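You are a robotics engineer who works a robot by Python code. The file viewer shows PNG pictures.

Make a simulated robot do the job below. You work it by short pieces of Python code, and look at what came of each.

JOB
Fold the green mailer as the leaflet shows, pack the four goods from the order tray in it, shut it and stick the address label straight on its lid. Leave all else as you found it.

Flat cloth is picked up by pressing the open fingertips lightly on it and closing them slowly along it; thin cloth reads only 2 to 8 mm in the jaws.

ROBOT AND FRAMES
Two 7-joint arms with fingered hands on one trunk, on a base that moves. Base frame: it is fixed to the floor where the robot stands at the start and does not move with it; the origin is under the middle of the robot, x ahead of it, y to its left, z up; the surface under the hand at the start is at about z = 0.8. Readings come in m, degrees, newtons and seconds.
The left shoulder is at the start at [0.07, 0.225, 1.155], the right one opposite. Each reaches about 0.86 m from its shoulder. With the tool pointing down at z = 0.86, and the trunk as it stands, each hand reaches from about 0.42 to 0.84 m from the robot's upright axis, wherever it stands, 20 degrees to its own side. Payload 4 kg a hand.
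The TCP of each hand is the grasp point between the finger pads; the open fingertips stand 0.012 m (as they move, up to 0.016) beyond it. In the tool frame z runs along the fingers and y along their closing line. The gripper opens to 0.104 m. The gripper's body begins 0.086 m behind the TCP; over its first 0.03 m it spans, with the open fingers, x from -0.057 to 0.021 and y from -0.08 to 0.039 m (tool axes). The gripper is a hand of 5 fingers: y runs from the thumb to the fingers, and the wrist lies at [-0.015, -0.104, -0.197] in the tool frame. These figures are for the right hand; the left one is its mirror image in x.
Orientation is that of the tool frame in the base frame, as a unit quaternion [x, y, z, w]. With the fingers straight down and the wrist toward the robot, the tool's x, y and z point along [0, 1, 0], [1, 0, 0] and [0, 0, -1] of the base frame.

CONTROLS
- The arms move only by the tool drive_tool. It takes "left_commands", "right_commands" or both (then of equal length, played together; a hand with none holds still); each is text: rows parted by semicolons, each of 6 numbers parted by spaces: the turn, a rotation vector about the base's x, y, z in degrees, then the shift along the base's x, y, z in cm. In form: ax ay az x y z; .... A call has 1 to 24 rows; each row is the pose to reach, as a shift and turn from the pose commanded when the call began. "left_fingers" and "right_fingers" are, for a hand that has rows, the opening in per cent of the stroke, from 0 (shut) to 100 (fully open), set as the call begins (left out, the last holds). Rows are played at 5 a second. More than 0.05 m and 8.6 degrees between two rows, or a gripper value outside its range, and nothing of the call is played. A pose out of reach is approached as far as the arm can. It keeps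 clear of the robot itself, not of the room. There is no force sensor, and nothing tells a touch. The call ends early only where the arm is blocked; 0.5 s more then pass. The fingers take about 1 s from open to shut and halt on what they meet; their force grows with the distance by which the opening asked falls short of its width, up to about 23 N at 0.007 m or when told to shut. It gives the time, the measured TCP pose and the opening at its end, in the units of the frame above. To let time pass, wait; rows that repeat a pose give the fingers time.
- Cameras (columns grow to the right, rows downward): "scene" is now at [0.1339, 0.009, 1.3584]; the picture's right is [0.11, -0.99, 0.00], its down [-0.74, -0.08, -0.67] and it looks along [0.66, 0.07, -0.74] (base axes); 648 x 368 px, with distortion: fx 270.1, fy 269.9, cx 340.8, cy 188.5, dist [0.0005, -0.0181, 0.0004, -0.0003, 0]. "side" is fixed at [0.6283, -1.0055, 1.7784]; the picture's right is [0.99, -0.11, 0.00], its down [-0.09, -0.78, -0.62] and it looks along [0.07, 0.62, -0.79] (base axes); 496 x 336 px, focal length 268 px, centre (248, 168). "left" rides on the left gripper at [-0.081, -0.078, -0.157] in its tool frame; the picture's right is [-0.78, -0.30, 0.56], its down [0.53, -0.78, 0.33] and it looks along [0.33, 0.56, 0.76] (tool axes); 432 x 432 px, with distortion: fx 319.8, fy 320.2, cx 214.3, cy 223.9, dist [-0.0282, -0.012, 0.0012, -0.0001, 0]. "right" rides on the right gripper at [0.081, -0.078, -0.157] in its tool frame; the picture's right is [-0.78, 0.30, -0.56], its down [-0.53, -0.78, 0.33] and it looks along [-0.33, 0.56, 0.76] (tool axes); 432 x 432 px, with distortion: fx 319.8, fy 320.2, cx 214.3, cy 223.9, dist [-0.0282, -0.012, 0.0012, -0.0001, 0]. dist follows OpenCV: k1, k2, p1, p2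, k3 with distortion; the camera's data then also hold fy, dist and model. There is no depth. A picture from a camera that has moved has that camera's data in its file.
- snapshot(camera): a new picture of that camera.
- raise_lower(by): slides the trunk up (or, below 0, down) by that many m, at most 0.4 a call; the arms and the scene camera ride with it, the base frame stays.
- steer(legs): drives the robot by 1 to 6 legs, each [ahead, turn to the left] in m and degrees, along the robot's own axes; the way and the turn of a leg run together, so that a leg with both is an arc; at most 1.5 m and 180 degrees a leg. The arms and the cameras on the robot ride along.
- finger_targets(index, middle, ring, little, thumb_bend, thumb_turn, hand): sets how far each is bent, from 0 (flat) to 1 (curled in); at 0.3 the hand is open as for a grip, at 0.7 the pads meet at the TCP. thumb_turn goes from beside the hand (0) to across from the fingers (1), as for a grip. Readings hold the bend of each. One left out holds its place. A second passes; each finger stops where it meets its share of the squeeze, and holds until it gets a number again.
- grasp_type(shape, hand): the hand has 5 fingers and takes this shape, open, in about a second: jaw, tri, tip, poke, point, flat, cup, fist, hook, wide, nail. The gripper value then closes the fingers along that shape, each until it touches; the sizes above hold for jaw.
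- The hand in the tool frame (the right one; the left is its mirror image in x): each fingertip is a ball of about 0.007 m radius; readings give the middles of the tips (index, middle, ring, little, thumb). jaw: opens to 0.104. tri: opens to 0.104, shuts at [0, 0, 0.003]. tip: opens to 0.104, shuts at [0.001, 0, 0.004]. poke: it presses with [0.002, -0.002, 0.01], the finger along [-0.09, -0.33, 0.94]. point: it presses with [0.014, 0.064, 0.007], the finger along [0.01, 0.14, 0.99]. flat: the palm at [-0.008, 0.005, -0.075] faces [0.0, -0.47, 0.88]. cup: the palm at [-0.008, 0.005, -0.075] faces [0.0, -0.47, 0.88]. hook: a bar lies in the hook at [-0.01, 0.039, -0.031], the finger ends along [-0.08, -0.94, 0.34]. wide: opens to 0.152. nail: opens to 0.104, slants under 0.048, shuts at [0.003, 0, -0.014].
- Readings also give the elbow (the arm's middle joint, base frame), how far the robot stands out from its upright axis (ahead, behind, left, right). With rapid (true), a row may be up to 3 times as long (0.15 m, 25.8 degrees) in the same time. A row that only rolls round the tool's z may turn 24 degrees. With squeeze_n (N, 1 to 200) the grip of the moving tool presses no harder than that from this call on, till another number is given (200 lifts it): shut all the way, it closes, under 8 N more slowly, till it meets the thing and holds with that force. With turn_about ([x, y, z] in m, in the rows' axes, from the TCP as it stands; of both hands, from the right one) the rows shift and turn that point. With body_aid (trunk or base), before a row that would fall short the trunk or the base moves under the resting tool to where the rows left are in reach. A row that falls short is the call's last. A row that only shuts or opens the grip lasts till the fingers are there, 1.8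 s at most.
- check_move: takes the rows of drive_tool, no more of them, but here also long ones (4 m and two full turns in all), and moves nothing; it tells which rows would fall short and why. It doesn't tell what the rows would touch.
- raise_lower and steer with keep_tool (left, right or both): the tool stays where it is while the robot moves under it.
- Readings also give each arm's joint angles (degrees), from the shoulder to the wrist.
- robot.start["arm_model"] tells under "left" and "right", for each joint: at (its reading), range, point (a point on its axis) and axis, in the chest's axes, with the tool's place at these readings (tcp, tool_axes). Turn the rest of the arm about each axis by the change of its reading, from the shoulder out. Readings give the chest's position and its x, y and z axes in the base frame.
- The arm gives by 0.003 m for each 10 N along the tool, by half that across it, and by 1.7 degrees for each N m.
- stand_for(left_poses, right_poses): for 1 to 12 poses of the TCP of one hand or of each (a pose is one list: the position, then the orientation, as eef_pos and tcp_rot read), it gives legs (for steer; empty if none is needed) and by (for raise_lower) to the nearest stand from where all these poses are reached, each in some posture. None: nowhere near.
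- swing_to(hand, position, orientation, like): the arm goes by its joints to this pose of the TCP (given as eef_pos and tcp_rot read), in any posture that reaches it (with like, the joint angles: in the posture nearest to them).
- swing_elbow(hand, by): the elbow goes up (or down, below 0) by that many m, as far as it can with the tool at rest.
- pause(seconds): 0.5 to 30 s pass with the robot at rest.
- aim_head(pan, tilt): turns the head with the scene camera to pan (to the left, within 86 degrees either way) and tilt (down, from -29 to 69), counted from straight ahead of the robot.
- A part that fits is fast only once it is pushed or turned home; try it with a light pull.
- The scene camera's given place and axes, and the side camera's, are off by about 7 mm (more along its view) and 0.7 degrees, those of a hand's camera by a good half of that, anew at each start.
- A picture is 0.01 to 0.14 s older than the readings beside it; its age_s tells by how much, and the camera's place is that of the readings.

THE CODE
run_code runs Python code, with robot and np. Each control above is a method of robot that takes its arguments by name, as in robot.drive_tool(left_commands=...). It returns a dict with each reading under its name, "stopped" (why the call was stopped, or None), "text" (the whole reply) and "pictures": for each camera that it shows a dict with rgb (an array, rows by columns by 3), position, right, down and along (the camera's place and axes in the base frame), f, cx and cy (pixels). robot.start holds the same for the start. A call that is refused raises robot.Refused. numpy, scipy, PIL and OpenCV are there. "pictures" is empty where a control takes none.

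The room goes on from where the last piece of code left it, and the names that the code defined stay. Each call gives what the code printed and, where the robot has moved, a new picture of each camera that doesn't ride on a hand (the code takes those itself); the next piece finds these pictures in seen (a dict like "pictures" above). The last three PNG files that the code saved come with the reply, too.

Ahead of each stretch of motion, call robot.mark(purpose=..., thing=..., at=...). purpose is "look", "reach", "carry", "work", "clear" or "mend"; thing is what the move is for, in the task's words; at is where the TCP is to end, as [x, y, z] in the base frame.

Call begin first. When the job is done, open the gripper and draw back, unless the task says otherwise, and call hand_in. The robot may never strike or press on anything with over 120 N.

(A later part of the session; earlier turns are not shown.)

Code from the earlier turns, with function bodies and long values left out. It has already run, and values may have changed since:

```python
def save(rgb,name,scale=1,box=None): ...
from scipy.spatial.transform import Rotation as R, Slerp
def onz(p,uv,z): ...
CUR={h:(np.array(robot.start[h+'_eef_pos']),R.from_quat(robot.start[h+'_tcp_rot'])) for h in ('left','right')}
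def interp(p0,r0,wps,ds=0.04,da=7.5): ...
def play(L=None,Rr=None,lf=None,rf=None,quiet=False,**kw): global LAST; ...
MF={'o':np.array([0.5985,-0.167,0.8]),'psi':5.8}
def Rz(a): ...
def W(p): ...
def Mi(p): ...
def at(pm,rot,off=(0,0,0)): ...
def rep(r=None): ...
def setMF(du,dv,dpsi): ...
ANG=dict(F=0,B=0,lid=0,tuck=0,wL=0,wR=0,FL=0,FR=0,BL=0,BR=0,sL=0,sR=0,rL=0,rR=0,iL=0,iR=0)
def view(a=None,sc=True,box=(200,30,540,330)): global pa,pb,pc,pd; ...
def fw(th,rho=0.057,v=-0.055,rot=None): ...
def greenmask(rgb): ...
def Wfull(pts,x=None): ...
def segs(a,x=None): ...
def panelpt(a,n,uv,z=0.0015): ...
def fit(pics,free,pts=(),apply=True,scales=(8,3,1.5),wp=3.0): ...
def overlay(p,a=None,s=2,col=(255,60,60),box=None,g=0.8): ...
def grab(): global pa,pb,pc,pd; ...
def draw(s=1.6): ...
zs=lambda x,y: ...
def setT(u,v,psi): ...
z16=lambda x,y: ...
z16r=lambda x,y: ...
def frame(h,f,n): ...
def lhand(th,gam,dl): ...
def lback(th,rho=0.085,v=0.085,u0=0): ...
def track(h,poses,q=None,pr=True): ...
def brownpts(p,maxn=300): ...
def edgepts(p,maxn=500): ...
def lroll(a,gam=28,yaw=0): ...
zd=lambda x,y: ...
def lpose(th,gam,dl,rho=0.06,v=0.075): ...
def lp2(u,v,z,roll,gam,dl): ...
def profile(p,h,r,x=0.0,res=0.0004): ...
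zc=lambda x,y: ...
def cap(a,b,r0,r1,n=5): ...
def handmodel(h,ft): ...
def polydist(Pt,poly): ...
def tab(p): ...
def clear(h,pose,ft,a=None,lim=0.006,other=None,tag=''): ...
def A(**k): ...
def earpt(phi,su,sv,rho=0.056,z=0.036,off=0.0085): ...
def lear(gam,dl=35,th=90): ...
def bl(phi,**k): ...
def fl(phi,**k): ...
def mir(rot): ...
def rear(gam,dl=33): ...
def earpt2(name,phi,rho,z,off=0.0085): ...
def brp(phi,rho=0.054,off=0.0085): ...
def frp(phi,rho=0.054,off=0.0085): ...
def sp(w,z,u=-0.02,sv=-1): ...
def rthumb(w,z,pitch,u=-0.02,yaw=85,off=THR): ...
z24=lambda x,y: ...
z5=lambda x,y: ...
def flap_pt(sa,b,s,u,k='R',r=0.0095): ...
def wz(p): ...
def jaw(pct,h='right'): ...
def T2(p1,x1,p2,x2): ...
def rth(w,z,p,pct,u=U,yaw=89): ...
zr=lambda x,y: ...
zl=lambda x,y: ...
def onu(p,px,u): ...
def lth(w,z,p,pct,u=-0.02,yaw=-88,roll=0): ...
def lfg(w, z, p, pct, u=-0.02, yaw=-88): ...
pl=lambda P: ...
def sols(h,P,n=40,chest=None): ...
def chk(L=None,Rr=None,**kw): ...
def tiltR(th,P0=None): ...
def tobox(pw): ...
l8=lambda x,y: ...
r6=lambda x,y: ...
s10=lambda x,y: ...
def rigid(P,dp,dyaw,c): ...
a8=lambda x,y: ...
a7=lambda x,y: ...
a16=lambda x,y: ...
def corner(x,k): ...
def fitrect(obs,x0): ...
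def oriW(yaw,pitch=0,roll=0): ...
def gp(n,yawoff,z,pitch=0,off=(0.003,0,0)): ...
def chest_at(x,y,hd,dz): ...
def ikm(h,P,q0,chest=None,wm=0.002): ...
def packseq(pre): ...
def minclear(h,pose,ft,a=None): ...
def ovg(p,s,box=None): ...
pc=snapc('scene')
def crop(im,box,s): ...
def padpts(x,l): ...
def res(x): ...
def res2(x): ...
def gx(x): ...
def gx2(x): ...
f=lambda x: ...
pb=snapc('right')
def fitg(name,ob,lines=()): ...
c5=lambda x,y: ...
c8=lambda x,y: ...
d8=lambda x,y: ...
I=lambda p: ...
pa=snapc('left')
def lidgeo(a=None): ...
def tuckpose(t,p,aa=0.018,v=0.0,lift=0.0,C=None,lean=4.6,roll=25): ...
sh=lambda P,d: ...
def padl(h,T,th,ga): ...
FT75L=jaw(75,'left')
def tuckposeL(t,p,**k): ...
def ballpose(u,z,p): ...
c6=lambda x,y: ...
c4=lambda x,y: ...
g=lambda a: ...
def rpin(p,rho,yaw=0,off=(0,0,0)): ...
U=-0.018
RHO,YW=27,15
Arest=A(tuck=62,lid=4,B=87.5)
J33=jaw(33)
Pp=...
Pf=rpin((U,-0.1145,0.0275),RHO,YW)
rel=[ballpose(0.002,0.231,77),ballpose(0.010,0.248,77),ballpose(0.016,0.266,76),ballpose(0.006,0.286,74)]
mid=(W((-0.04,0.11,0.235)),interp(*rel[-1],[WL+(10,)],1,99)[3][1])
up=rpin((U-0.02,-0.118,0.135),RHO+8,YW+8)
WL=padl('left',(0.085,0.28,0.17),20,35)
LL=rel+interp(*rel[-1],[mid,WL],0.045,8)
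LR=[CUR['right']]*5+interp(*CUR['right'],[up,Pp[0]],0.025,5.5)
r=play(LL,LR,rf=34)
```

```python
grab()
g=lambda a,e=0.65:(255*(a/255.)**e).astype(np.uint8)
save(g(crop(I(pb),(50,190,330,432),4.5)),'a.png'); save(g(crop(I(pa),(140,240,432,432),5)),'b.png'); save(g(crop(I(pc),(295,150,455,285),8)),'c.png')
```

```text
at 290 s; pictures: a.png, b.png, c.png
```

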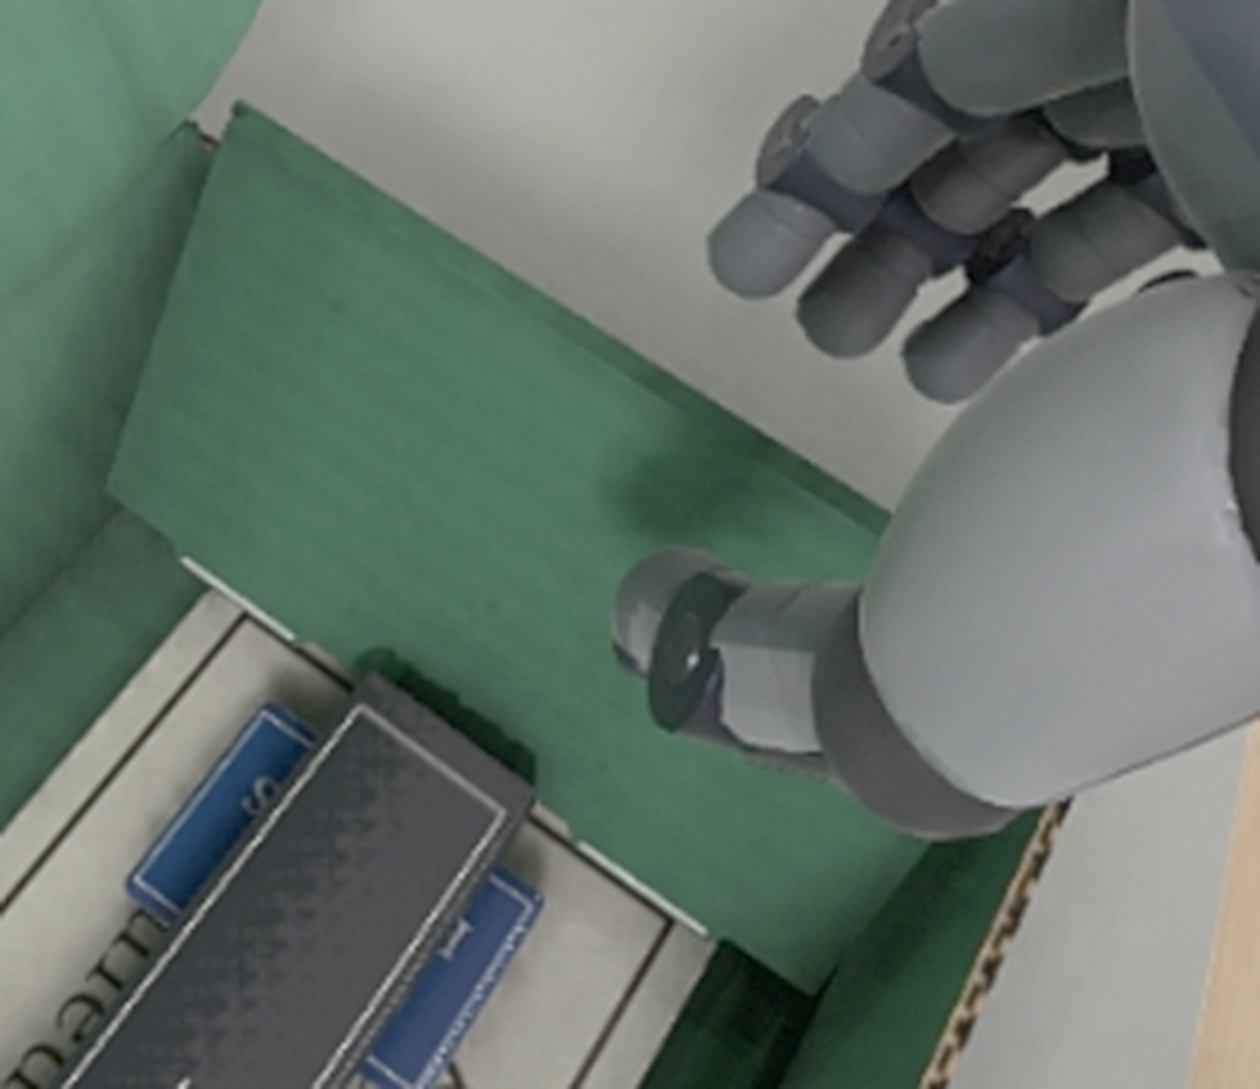

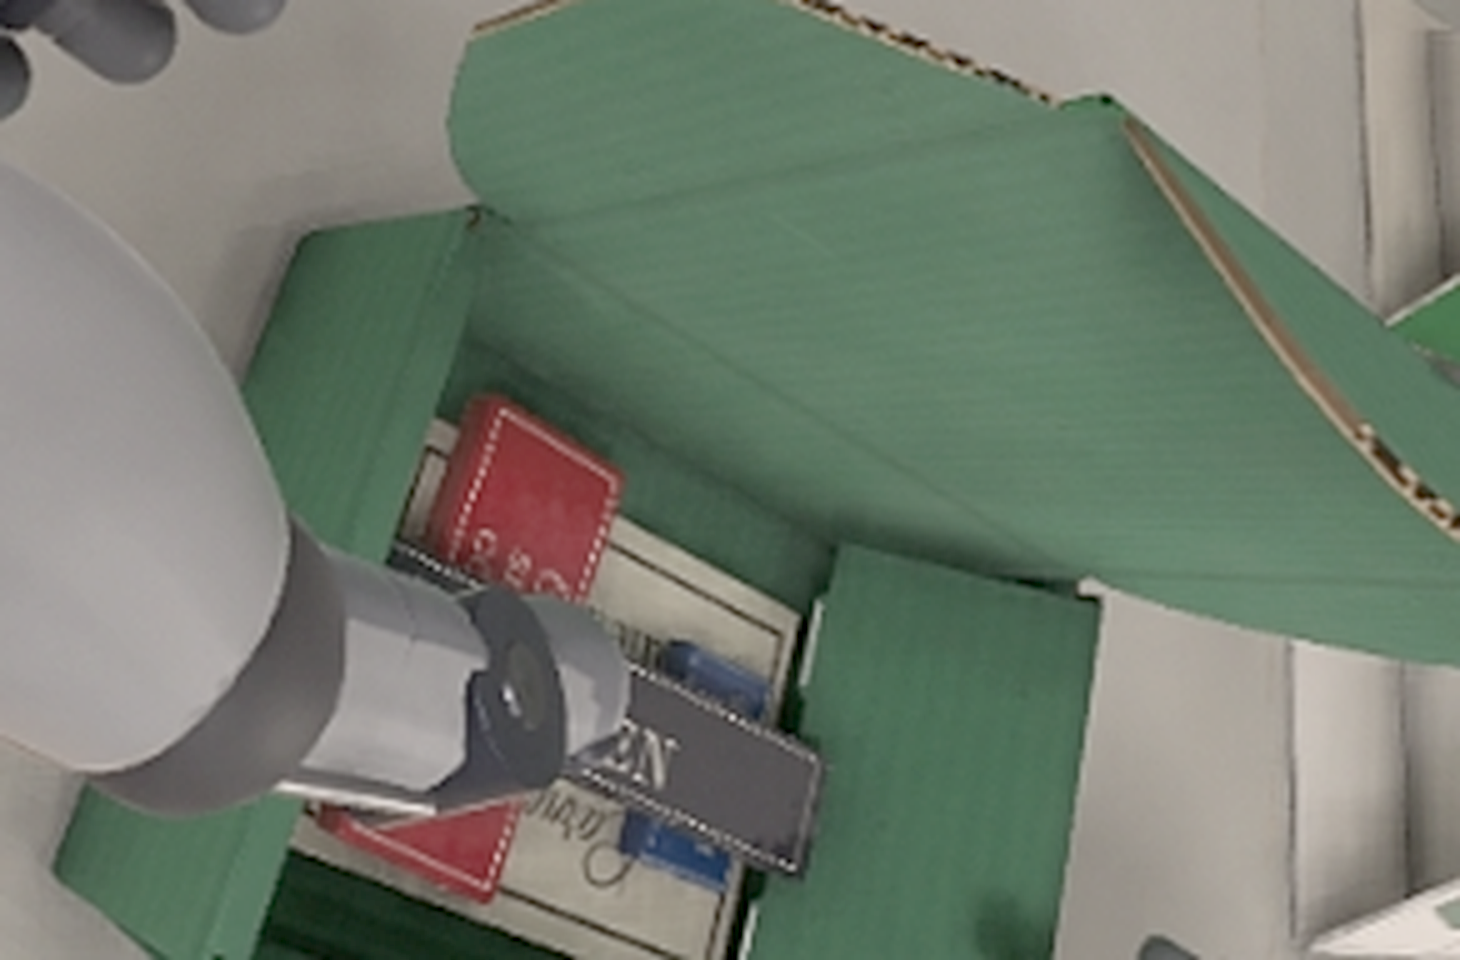

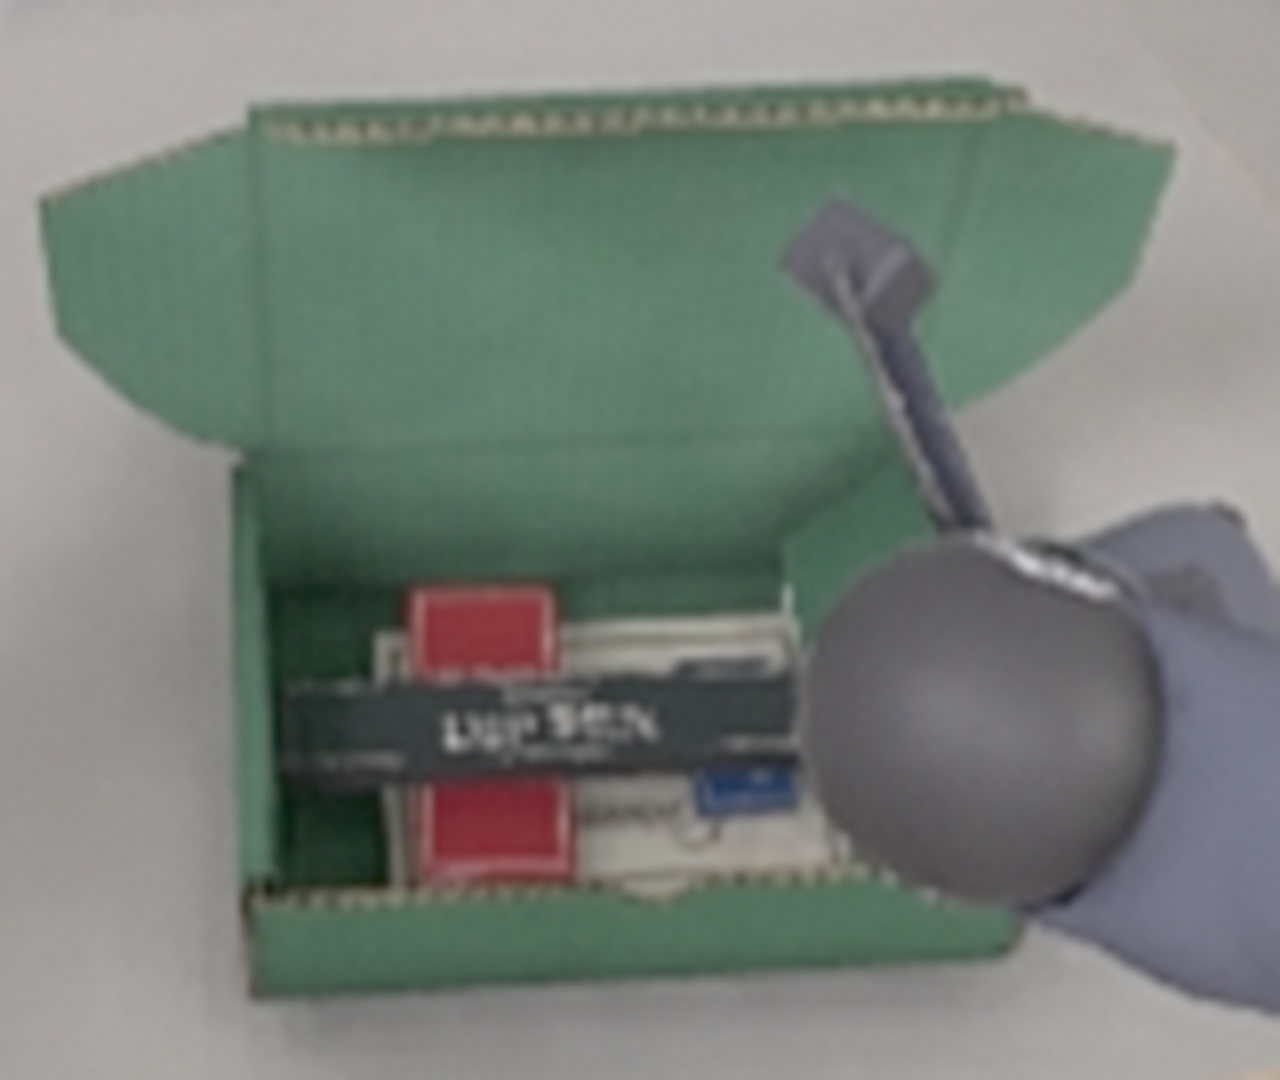

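```python
a45=lambda x,y:(50+x/4.5-0.5,190+y/4.5-0.5); b5=lambda x,y:(140+x/5-0.5,240+y/5-0.5); c8=lambda x,y:(295+x/8-0.5,150+y/8-0.5)
ANG.update(tuck=55,B=86,lid=4,rR=75,iR=68,sR=88)
pts=[(pb,'iR',(.0705,-.2695,0),a45(107,490)),(pb,'iR',(-.0705,-.2695,0),a45(812,995)),(pb,'iR',(.053,-.272,0.0015),a45(183,560)),(pb,'iR',(-.053,-.272,0.0015),a45(705,935)),
 (pb,'sR',(.078,-.192,0.001),a45(238,102)),(pb,'B',(.1505,-.1155,0.003),a45(190,125)),(pa,'iR',(.0705,-.2695,0),b5(838,543)),(pa,'sR',(.078,-.192,0.001),b5(1100,600)),
 (pa,'base',(.078,.1195,0),b5(303,236)),(pa,'base',(-.078,.1195,0),b5(53,872)),(pa,'wL',(.2155,.1715,0.003),b5(472,38)),(pa,'sL',(.078,.192,0),b5(466,208)),
 (pc,'wR',(.271,-.1715),c8(1175,147)),(pc,'wL',(.271,.1715),c8(42,203)),(pc,'tuck',(.3665,0.0),c8(645,118)),(pc,'F',(-.15,.1155),c8(252,905)),(pc,'base',(-.078,.1185,0),c8(252,995))]
d=fit([pa,pb,pc,pd],['u','v','psi','lid','tuck','B','F','sR','rR','iR'],pts=pts,wp=4)
draw()
for n,uv in (('sR',(0,-0.192)),('rR',(0,-0.1985)),('iR',(0,-0.272))): print(n,np.round(panelpt(ANG,n,uv)*1000,1))
print('pen end',[np.round(Mi(onz(pb,a45(*p),0.8+0.035))*1000,1) for p in((372,672),(535,785))])
```

```text
{'u': 3.4, 'v': 0.1, 'psi': 1.1, 'lid': 3.2, 'tuck': 52.6, 'B': 86.1, 'F': 86.8, 'sR': 86.4, 'rR': 66.8, 'iR': 76.2}
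  resid iR (0.0705, -0.2695, 0) [0.2 2.6]
  resid iR (0.0705, -0.2695, 0) [ 2.1 -2.7]
  resid sR (0.078, -0.192, 0.001) [ 2.6 -3.4]
box in table frame [-30.1  -1.4] -9.8
sR [   0.  -123.1   74.9]
rR [   0.  -117.3   77.8]
iR [ -0.  -69.5  21.9]
pen end [array([ 13.1, -70.6,  35. ]), array([-18.3, -70.7,  35. ])]
at 290 s; pictures: a.png, b.png
```

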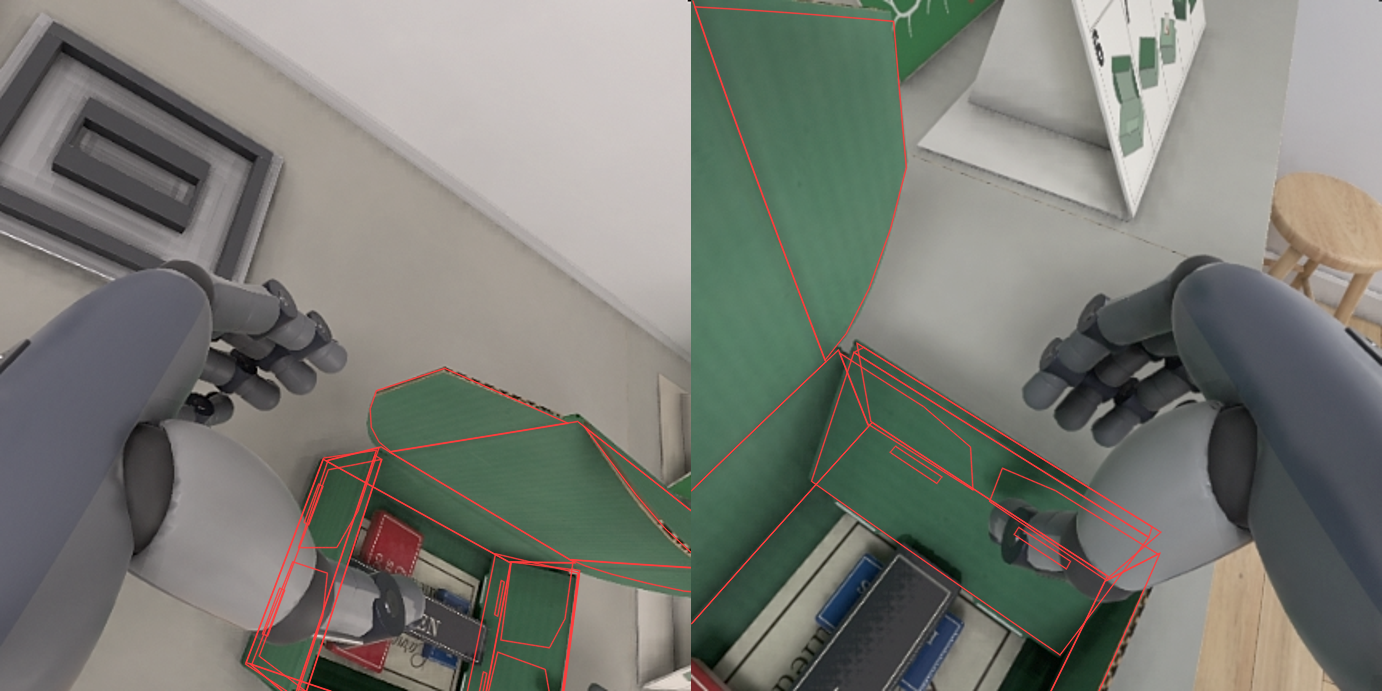

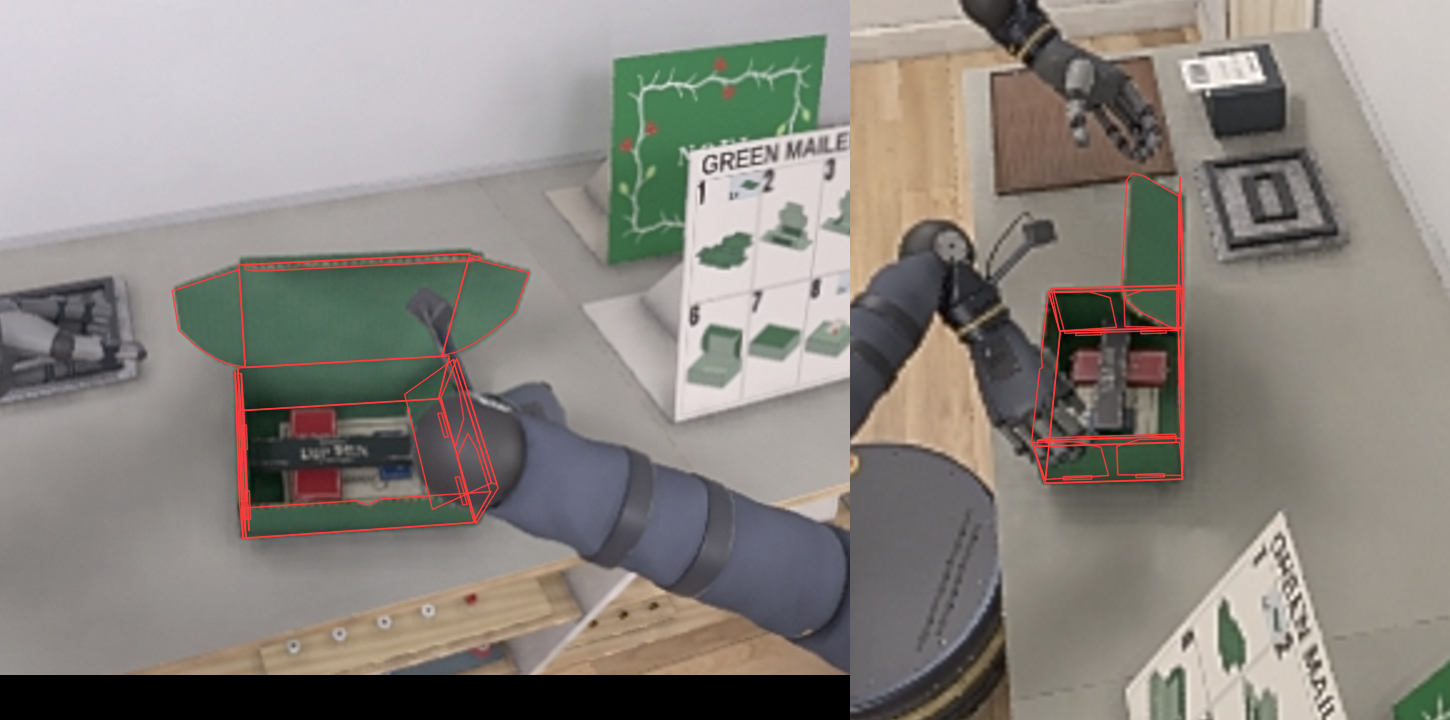

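```python
setT(-32.2,-1.1,-10.6); ANG.update(F=88.5,B=85,lid=4.5)
Pp=[rpin((U,v,z),RHO,YW) for v,z in((-0.111,0.078),(-0.110,0.06),(-0.1095,0.047),(-0.109,0.037),(-0.109,0.0285))]
r=play(None,Pp); rep(r)
grab(); ANG.update(rR=75,iR=85,sR=87); draw()
save(g(crop(I(pb),(50,150,330,432),4)),'c.png')
```

```text
t 291.3 stopped None
  left [0.5933 0.0469 1.016 ] err mm [ 0.1 -0.9  0. ] deg [-0.2  0.   0.1] w 0.0789 q [59.0, 75.8, -83.5, 133.9, 18.3, -40.7, 161.8]
  right [ 0.5359 -0.2746  0.8287] err mm [ 0.4 -2.5  0.2] deg [-0.4 -0.3  0. ] w 0.0354 q [39.9, 31.0, -76.4, 106.7, 2.0, -99.8, 143.1]
left tips M [[52.7, 230.0, 200.5], [44.3, 232.2, 186.5], [-24.6, 190.0, 234.2]] tool [[-6.1, 46.0, 3.0], [10.3, 46.2, 4.2], [0.1, -47.1, 3.9]] [0.4, 0.4, 0.4, 0.43, 0.39, 0.99]
right tips M [[-3.7, -133.6, 27.8], [-18.4, -138.1, 20.3], [-22.5, -85.9, 25.6]] tool [[6.2, 25.0, 4.4], [-10.9, 25.4, 4.1], [0.2, -26.0, 3.4]] [0.56, 0.56, 0.56, 0.56, 0.57, 1.0]
at 291 s; pictures: scene, side, a.png, b.png, c.png
```

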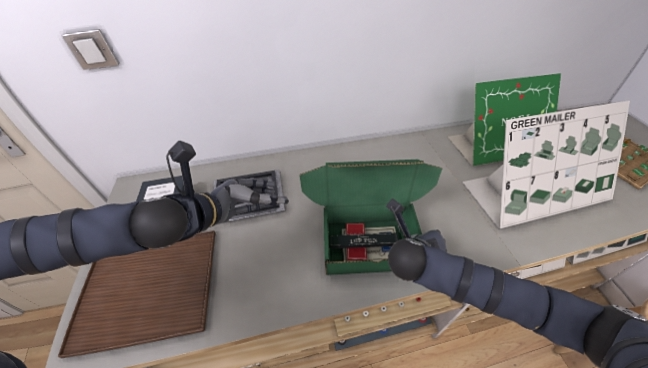

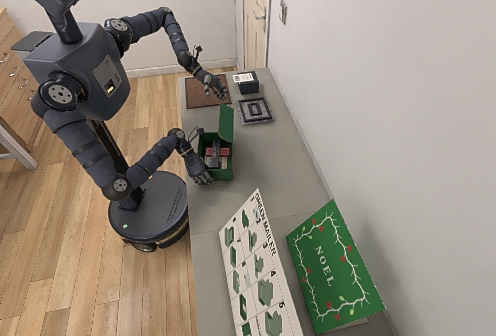

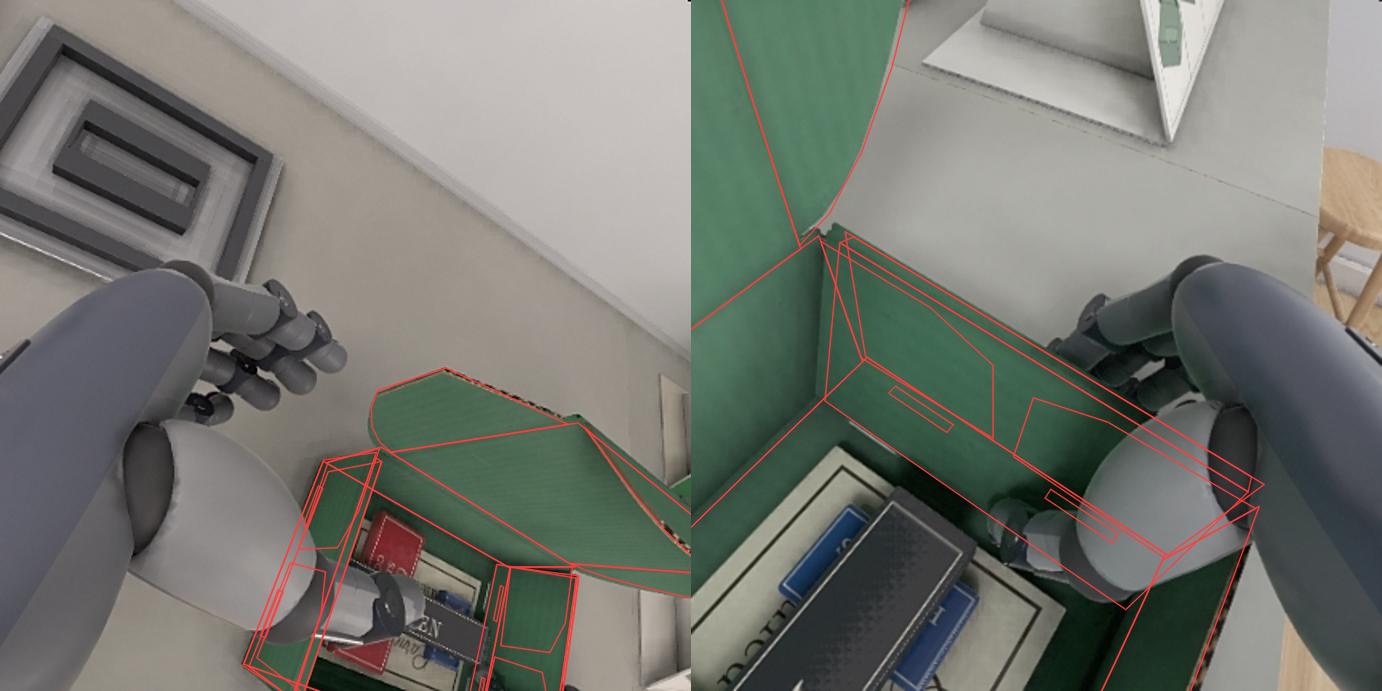

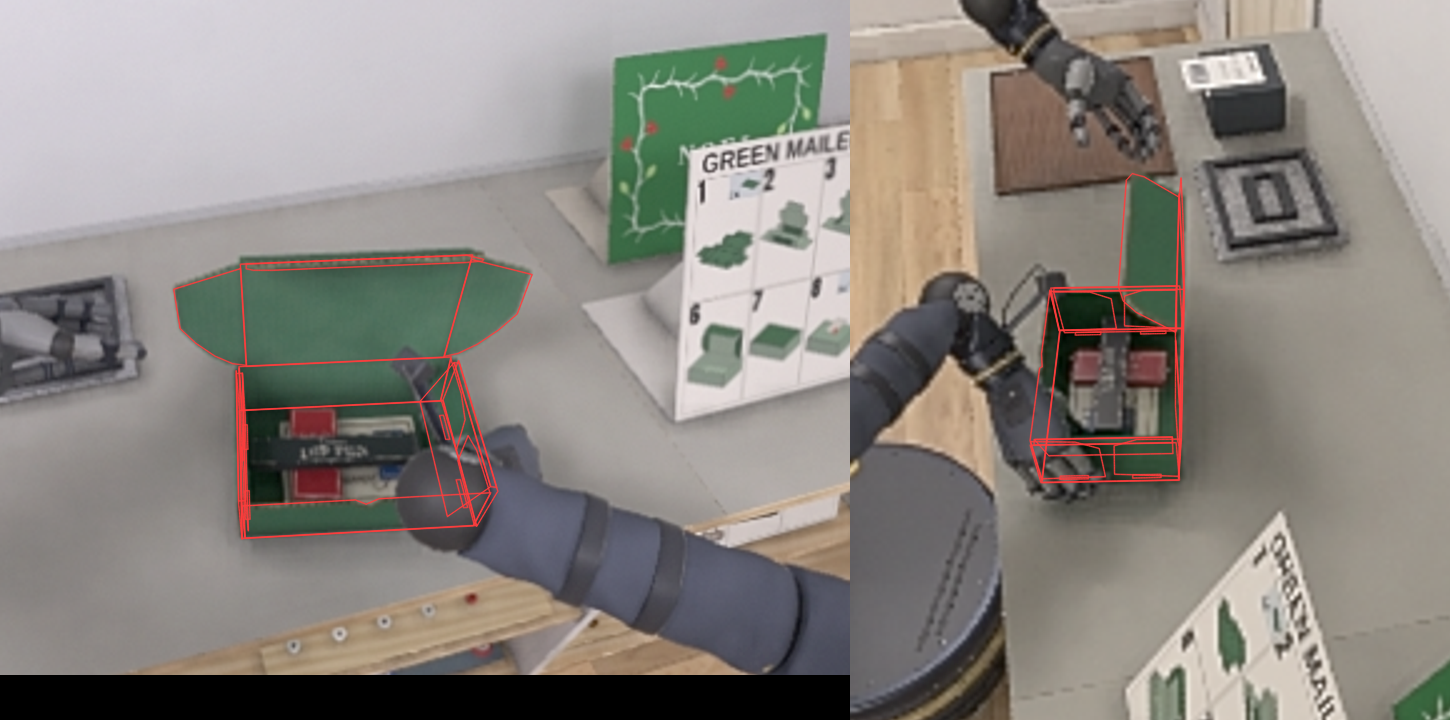

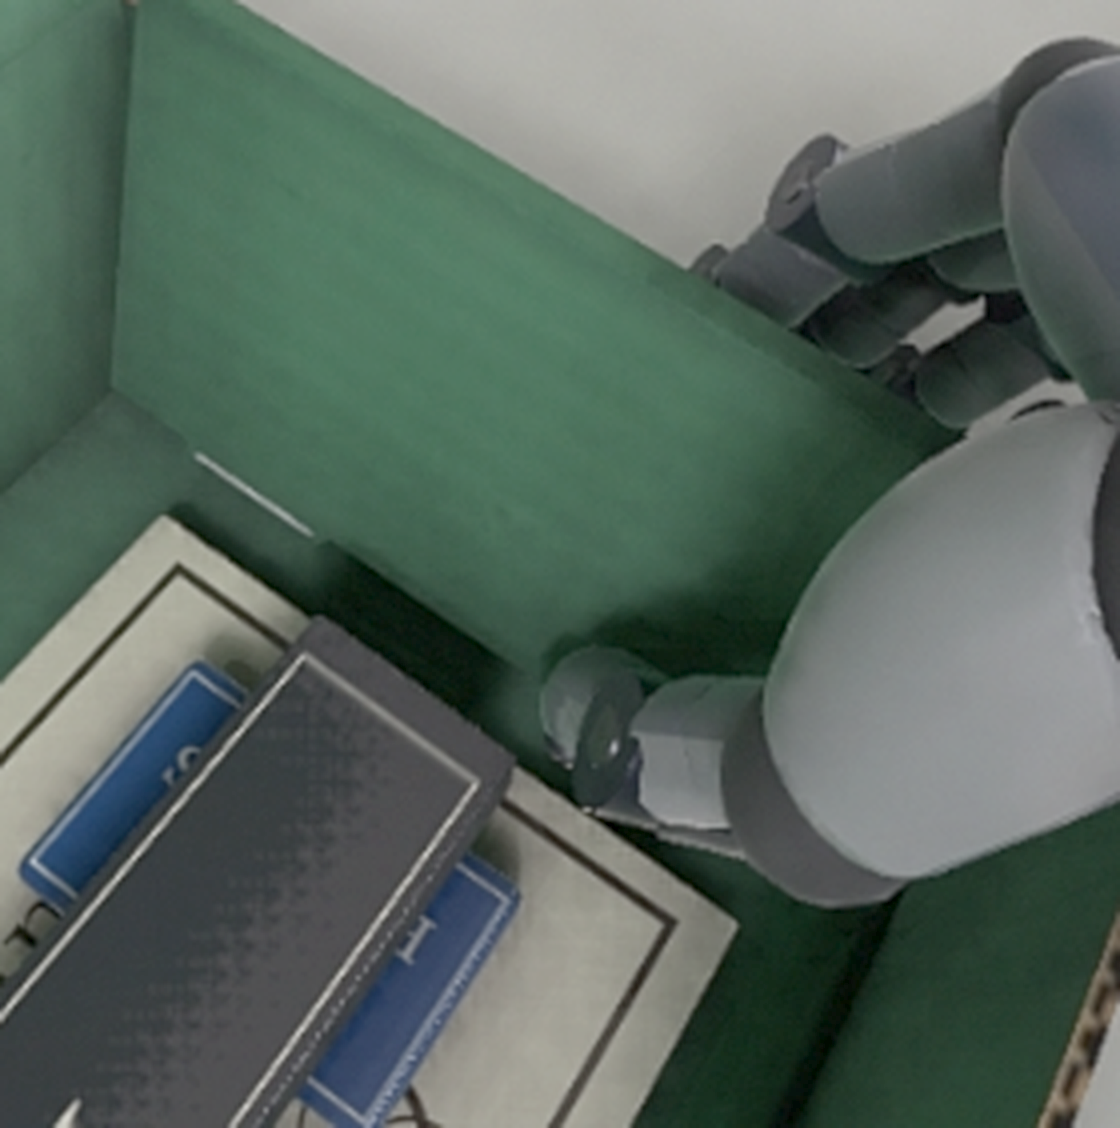

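```python
Pq=[rpin((U,v,0.028),RHO,YW) for v in(-0.109,-0.110,-0.111,-0.112,-0.1125,-0.1125)]
r=play(None,Pq,rf=0,squeeze_n=200); rep(r)
grab(); ANG.update(rR=85,iR=95,sR=90); draw()
save(g(crop(I(pb),(50,110,330,432),3.5)),'c.png')
```

```text
t 293.4 stopped None
  left [0.5937 0.047  1.0157] err mm [ 0.5 -0.8 -0.3] deg [-0.2  0.   0.1] w 0.0789 q [59.0, 75.8, -83.5, 133.9, 18.3, -40.7, 161.8]
  right [ 0.5361 -0.2781  0.8288] err mm [ 0.9 -2.5  0.8] deg [-0.4 -0.3 -0.2] w 0.0077 q [39.8, 31.2, -76.3, 106.6, 2.0, -99.5, 143.0]
left tips M [[53.1, 230.1, 200.2], [44.7, 232.3, 186.2], [-24.2, 190.1, 233.9]] tool [[-6.1, 46.0, 3.0], [10.3, 46.2, 4.2], [0.1, -47.1, 3.9]] [0.4, 0.4, 0.4, 0.43, 0.39, 0.99]
right tips M [[-8.4, -121.2, 27.8], [-23.3, -123.0, 20.8], [-18.1, -104.2, 28.5]] tool [[5.4, 8.3, 4.0], [-11.0, 6.1, 3.4], [1.3, -10.7, 0.9]] [0.69, 0.7, 0.71, 0.71, 0.64, 1.0]
at 293 s; pictures: scene, side, a.png, b.png, c.png
```

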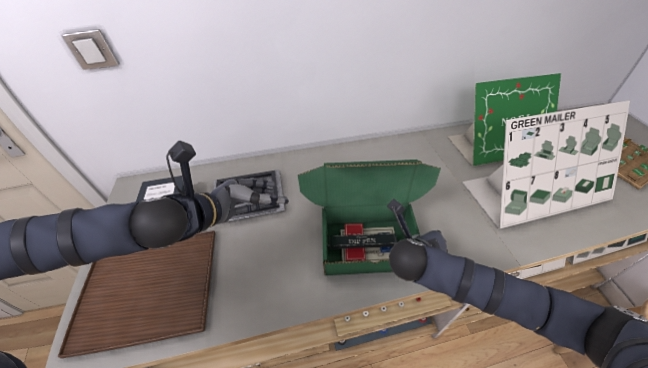

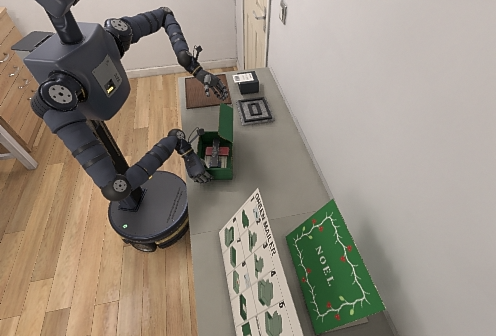

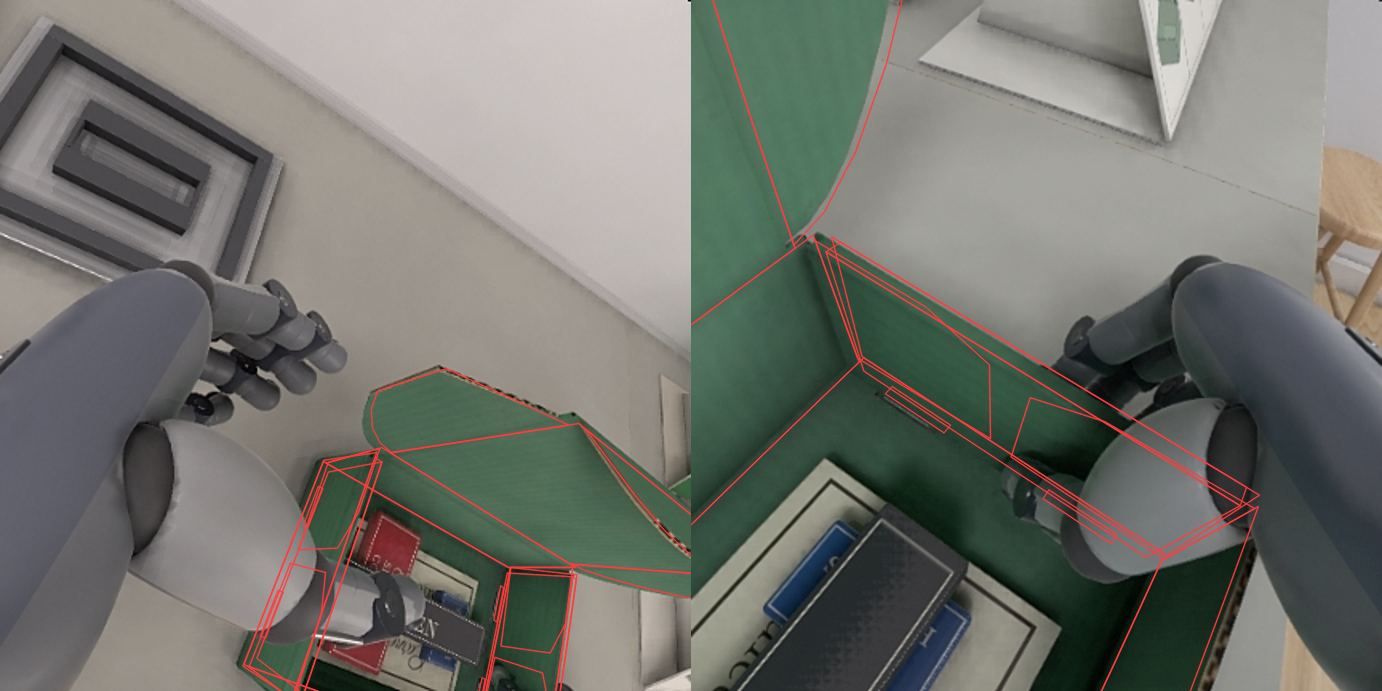

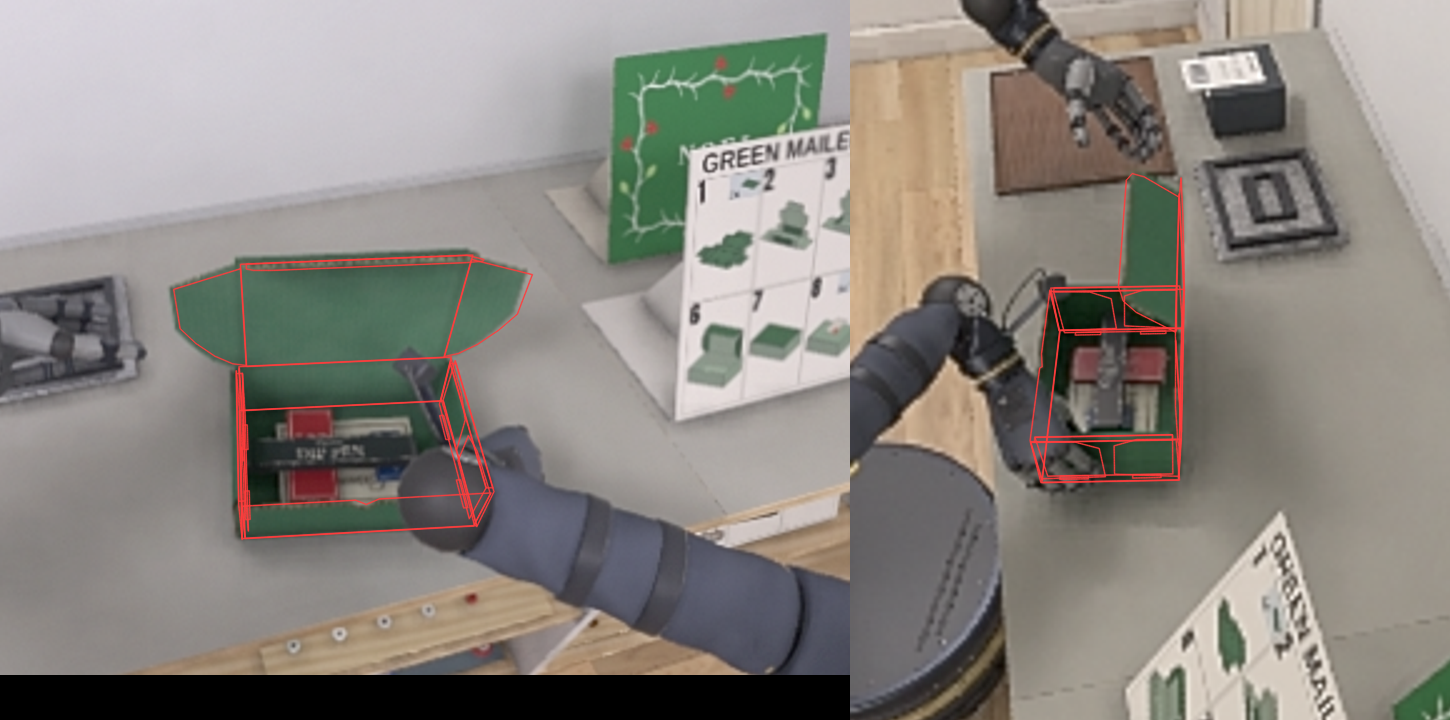

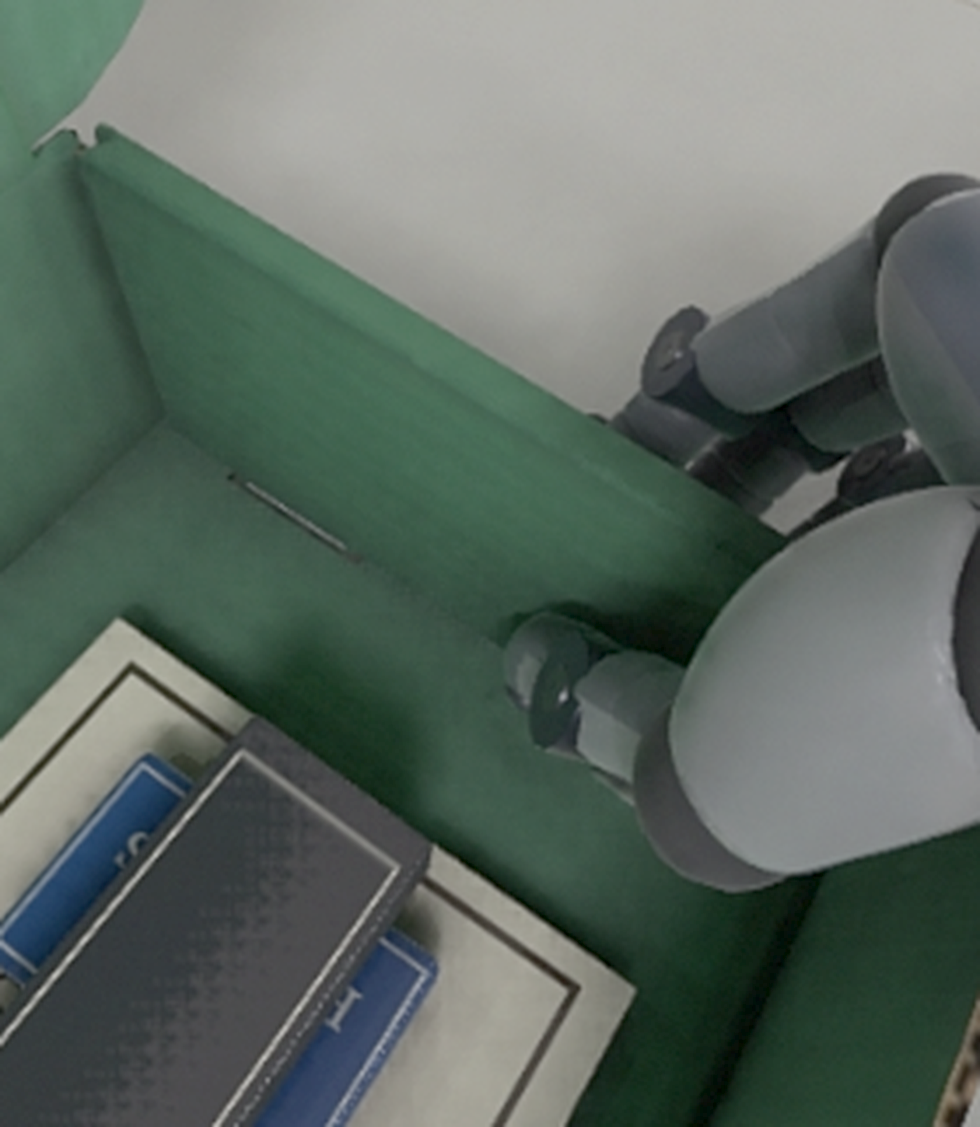

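```python
z0=g(crop(I(pb),(100,230,170,290),10),0.55); t0=g(crop(I(pb),(50,135,120,195),10),0.7)
Pq=[rpin((U,-0.113,z),RHO,YW) for z in(0.025,0.0215,0.0205)]
r=play(None,Pq); rep(r)
grab()
save(np.vstack([np.hstack([z0,g(crop(I(pb),(100,225,170,285),10),0.55)]),np.hstack([t0,g(crop(I(pb),(50,130,120,190),10),0.7)])]),'a.png')
```

```text
t 294.2 stopped None
  left [0.5924 0.0471 1.0166] err mm [-0.8 -0.7  0.6] deg [-0.1 -0.1  0.2] w 0.0789 q [59.0, 75.8, -83.5, 133.9, 18.4, -40.6, 161.8]
  right [ 0.535  -0.2773  0.8274] err mm [-0.2 -1.2  6.9] deg [-0.5 -0.8 -0.1] w 0.0049 q [39.4, 31.3, -76.3, 106.4, 1.4, -99.0, 143.2]
left tips M [[51.8, 230.2, 201.2], [43.4, 232.4, 187.2], [-25.5, 190.0, 234.7]] tool [[-6.1, 46.0, 3.0], [10.3, 46.2, 4.2], [0.1, -47.1, 3.9]] [0.4, 0.4, 0.4, 0.43, 0.39, 0.99]
right tips M [[-8.9, -120.3, 26.6], [-24.7, -121.0, 20.1], [-18.6, -102.4, 27.0]] tool [[6.0, 8.2, 4.2], [-10.6, 4.8, 2.7], [2.1, -11.5, 1.4]] [0.69, 0.71, 0.71, 0.71, 0.65, 1.0]
at 294 s; pictures: scene, side, a.png
```

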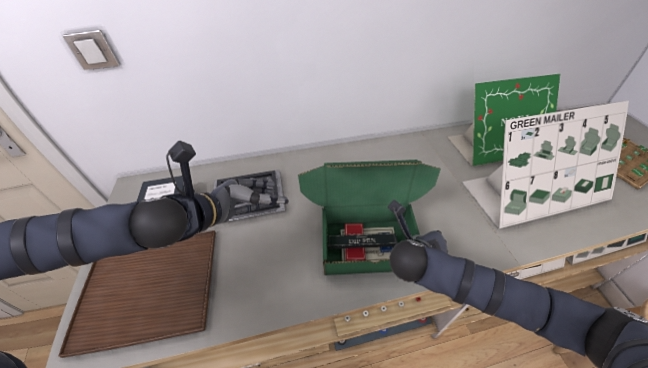

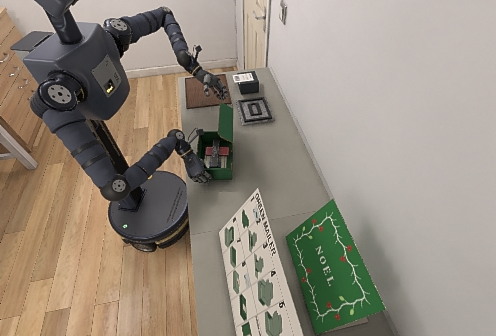

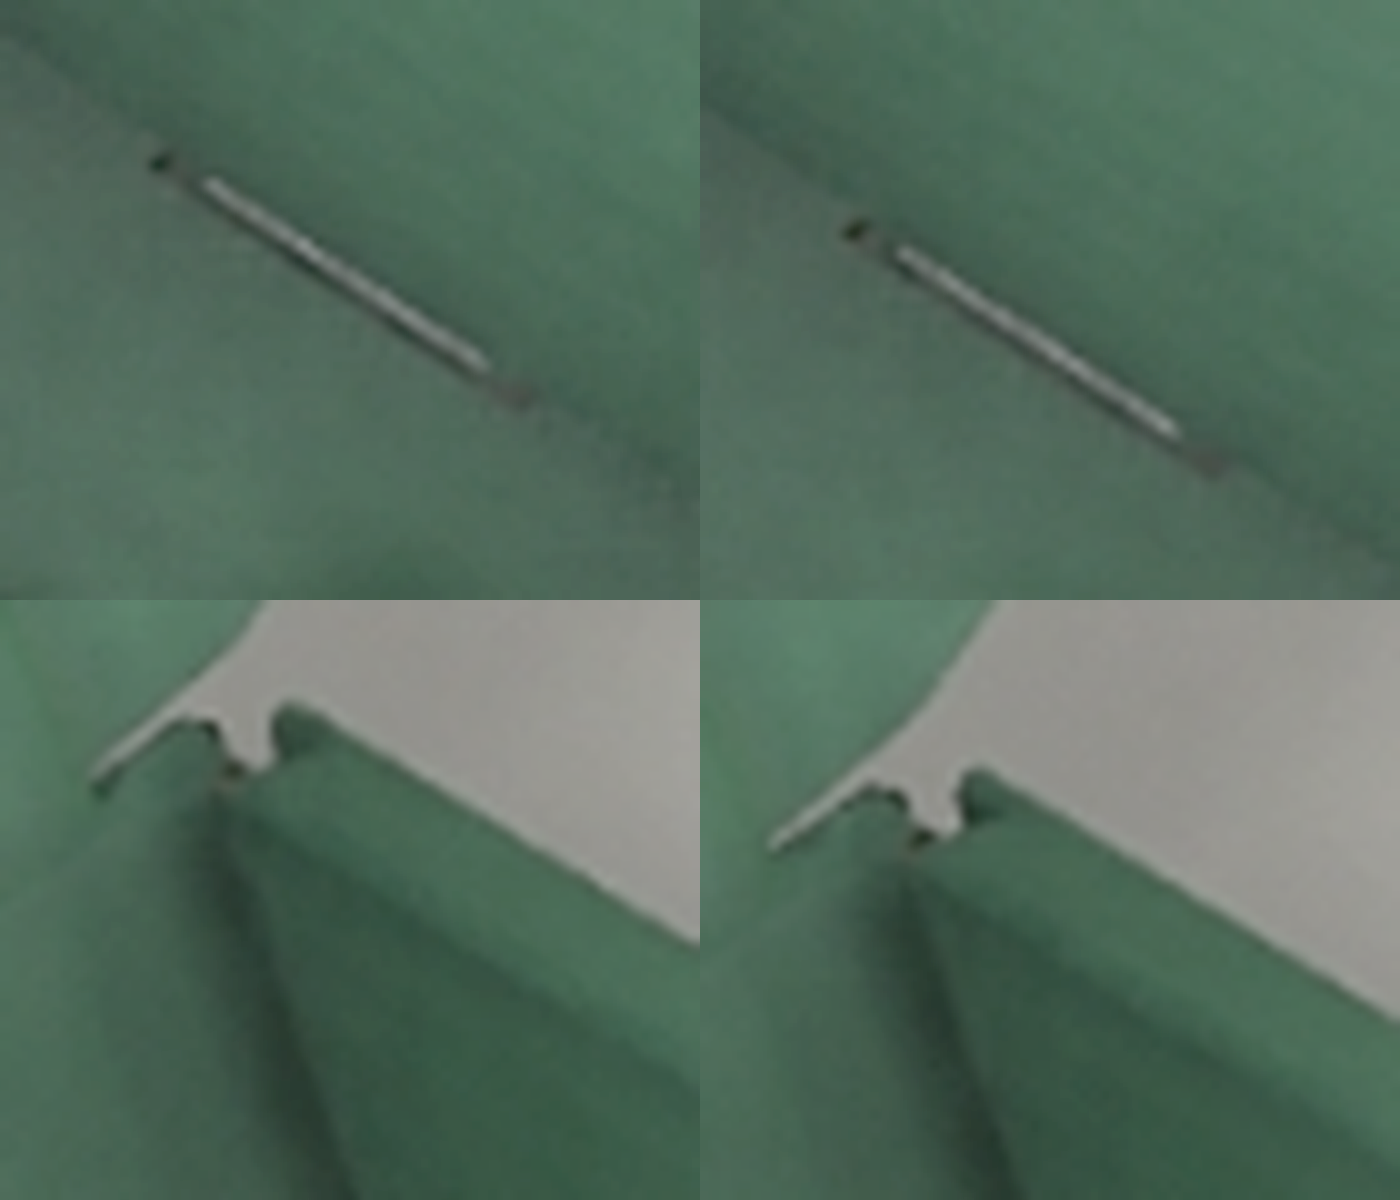

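```python
Pq=[rpin((U,-0.112,0.0245),RHO,YW)]+[rpin((U,-0.1105,0.027),RHO,YW)]*4
r=play(None,Pq,rf=24); rep(r)
grab(); ANG.update(rR=90,iR=90,sR=90); setMF(0,0.004,0)
d=fit([pa,pb,pc,pd],['u','v','psi','lid','B','sR']); draw()
save(np.hstack([g(crop(I(pb),(100,225,170,285),10),0.55),g(crop(I(pb),(50,130,120,190),10),0.7)]),'c.png')
```

```text
t 295.7 stopped None
  left [0.5945 0.0481 1.0167] err mm [1.3 0.3 0.7] deg [-0.2  0.   0.1] w 0.0789 q [59.0, 75.9, -83.4, 133.9, 18.5, -40.7, 161.7]
  right [ 0.5367 -0.2749  0.8272] err mm [ 1.3 -1.3  0.2] deg [-0.4 -0.3  0. ] w 0.0269 q [39.4, 31.0, -76.1, 106.4, 1.7, -99.4, 142.9]
left tips M [[53.8, 231.3, 201.2], [45.4, 233.5, 187.2], [-23.5, 191.3, 234.9]] tool [[-6.1, 46.0, 3.0], [10.3, 46.2, 4.2], [0.1, -47.1, 3.9]] [0.4, 0.4, 0.4, 0.43, 0.39, 0.99]
right tips M [[-5.0, -130.0, 26.3], [-19.7, -131.8, 18.2], [-22.2, -87.5, 24.4]] tool [[5.2, 20.7, 3.9], [-11.5, 18.6, 4.4], [-0.4, -24.8, 2.7]] [0.6, 0.61, 0.6, 0.61, 0.58, 1.0]
{'u': -21.8, 'v': -6.8, 'psi': 0.8, 'lid': 25.3, 'B': 63.4, 'sR': 92.2}
box in table frame [-54.2   0.2] -9.8
at 296 s; pictures: scene, side, a.png, b.png, c.png
```

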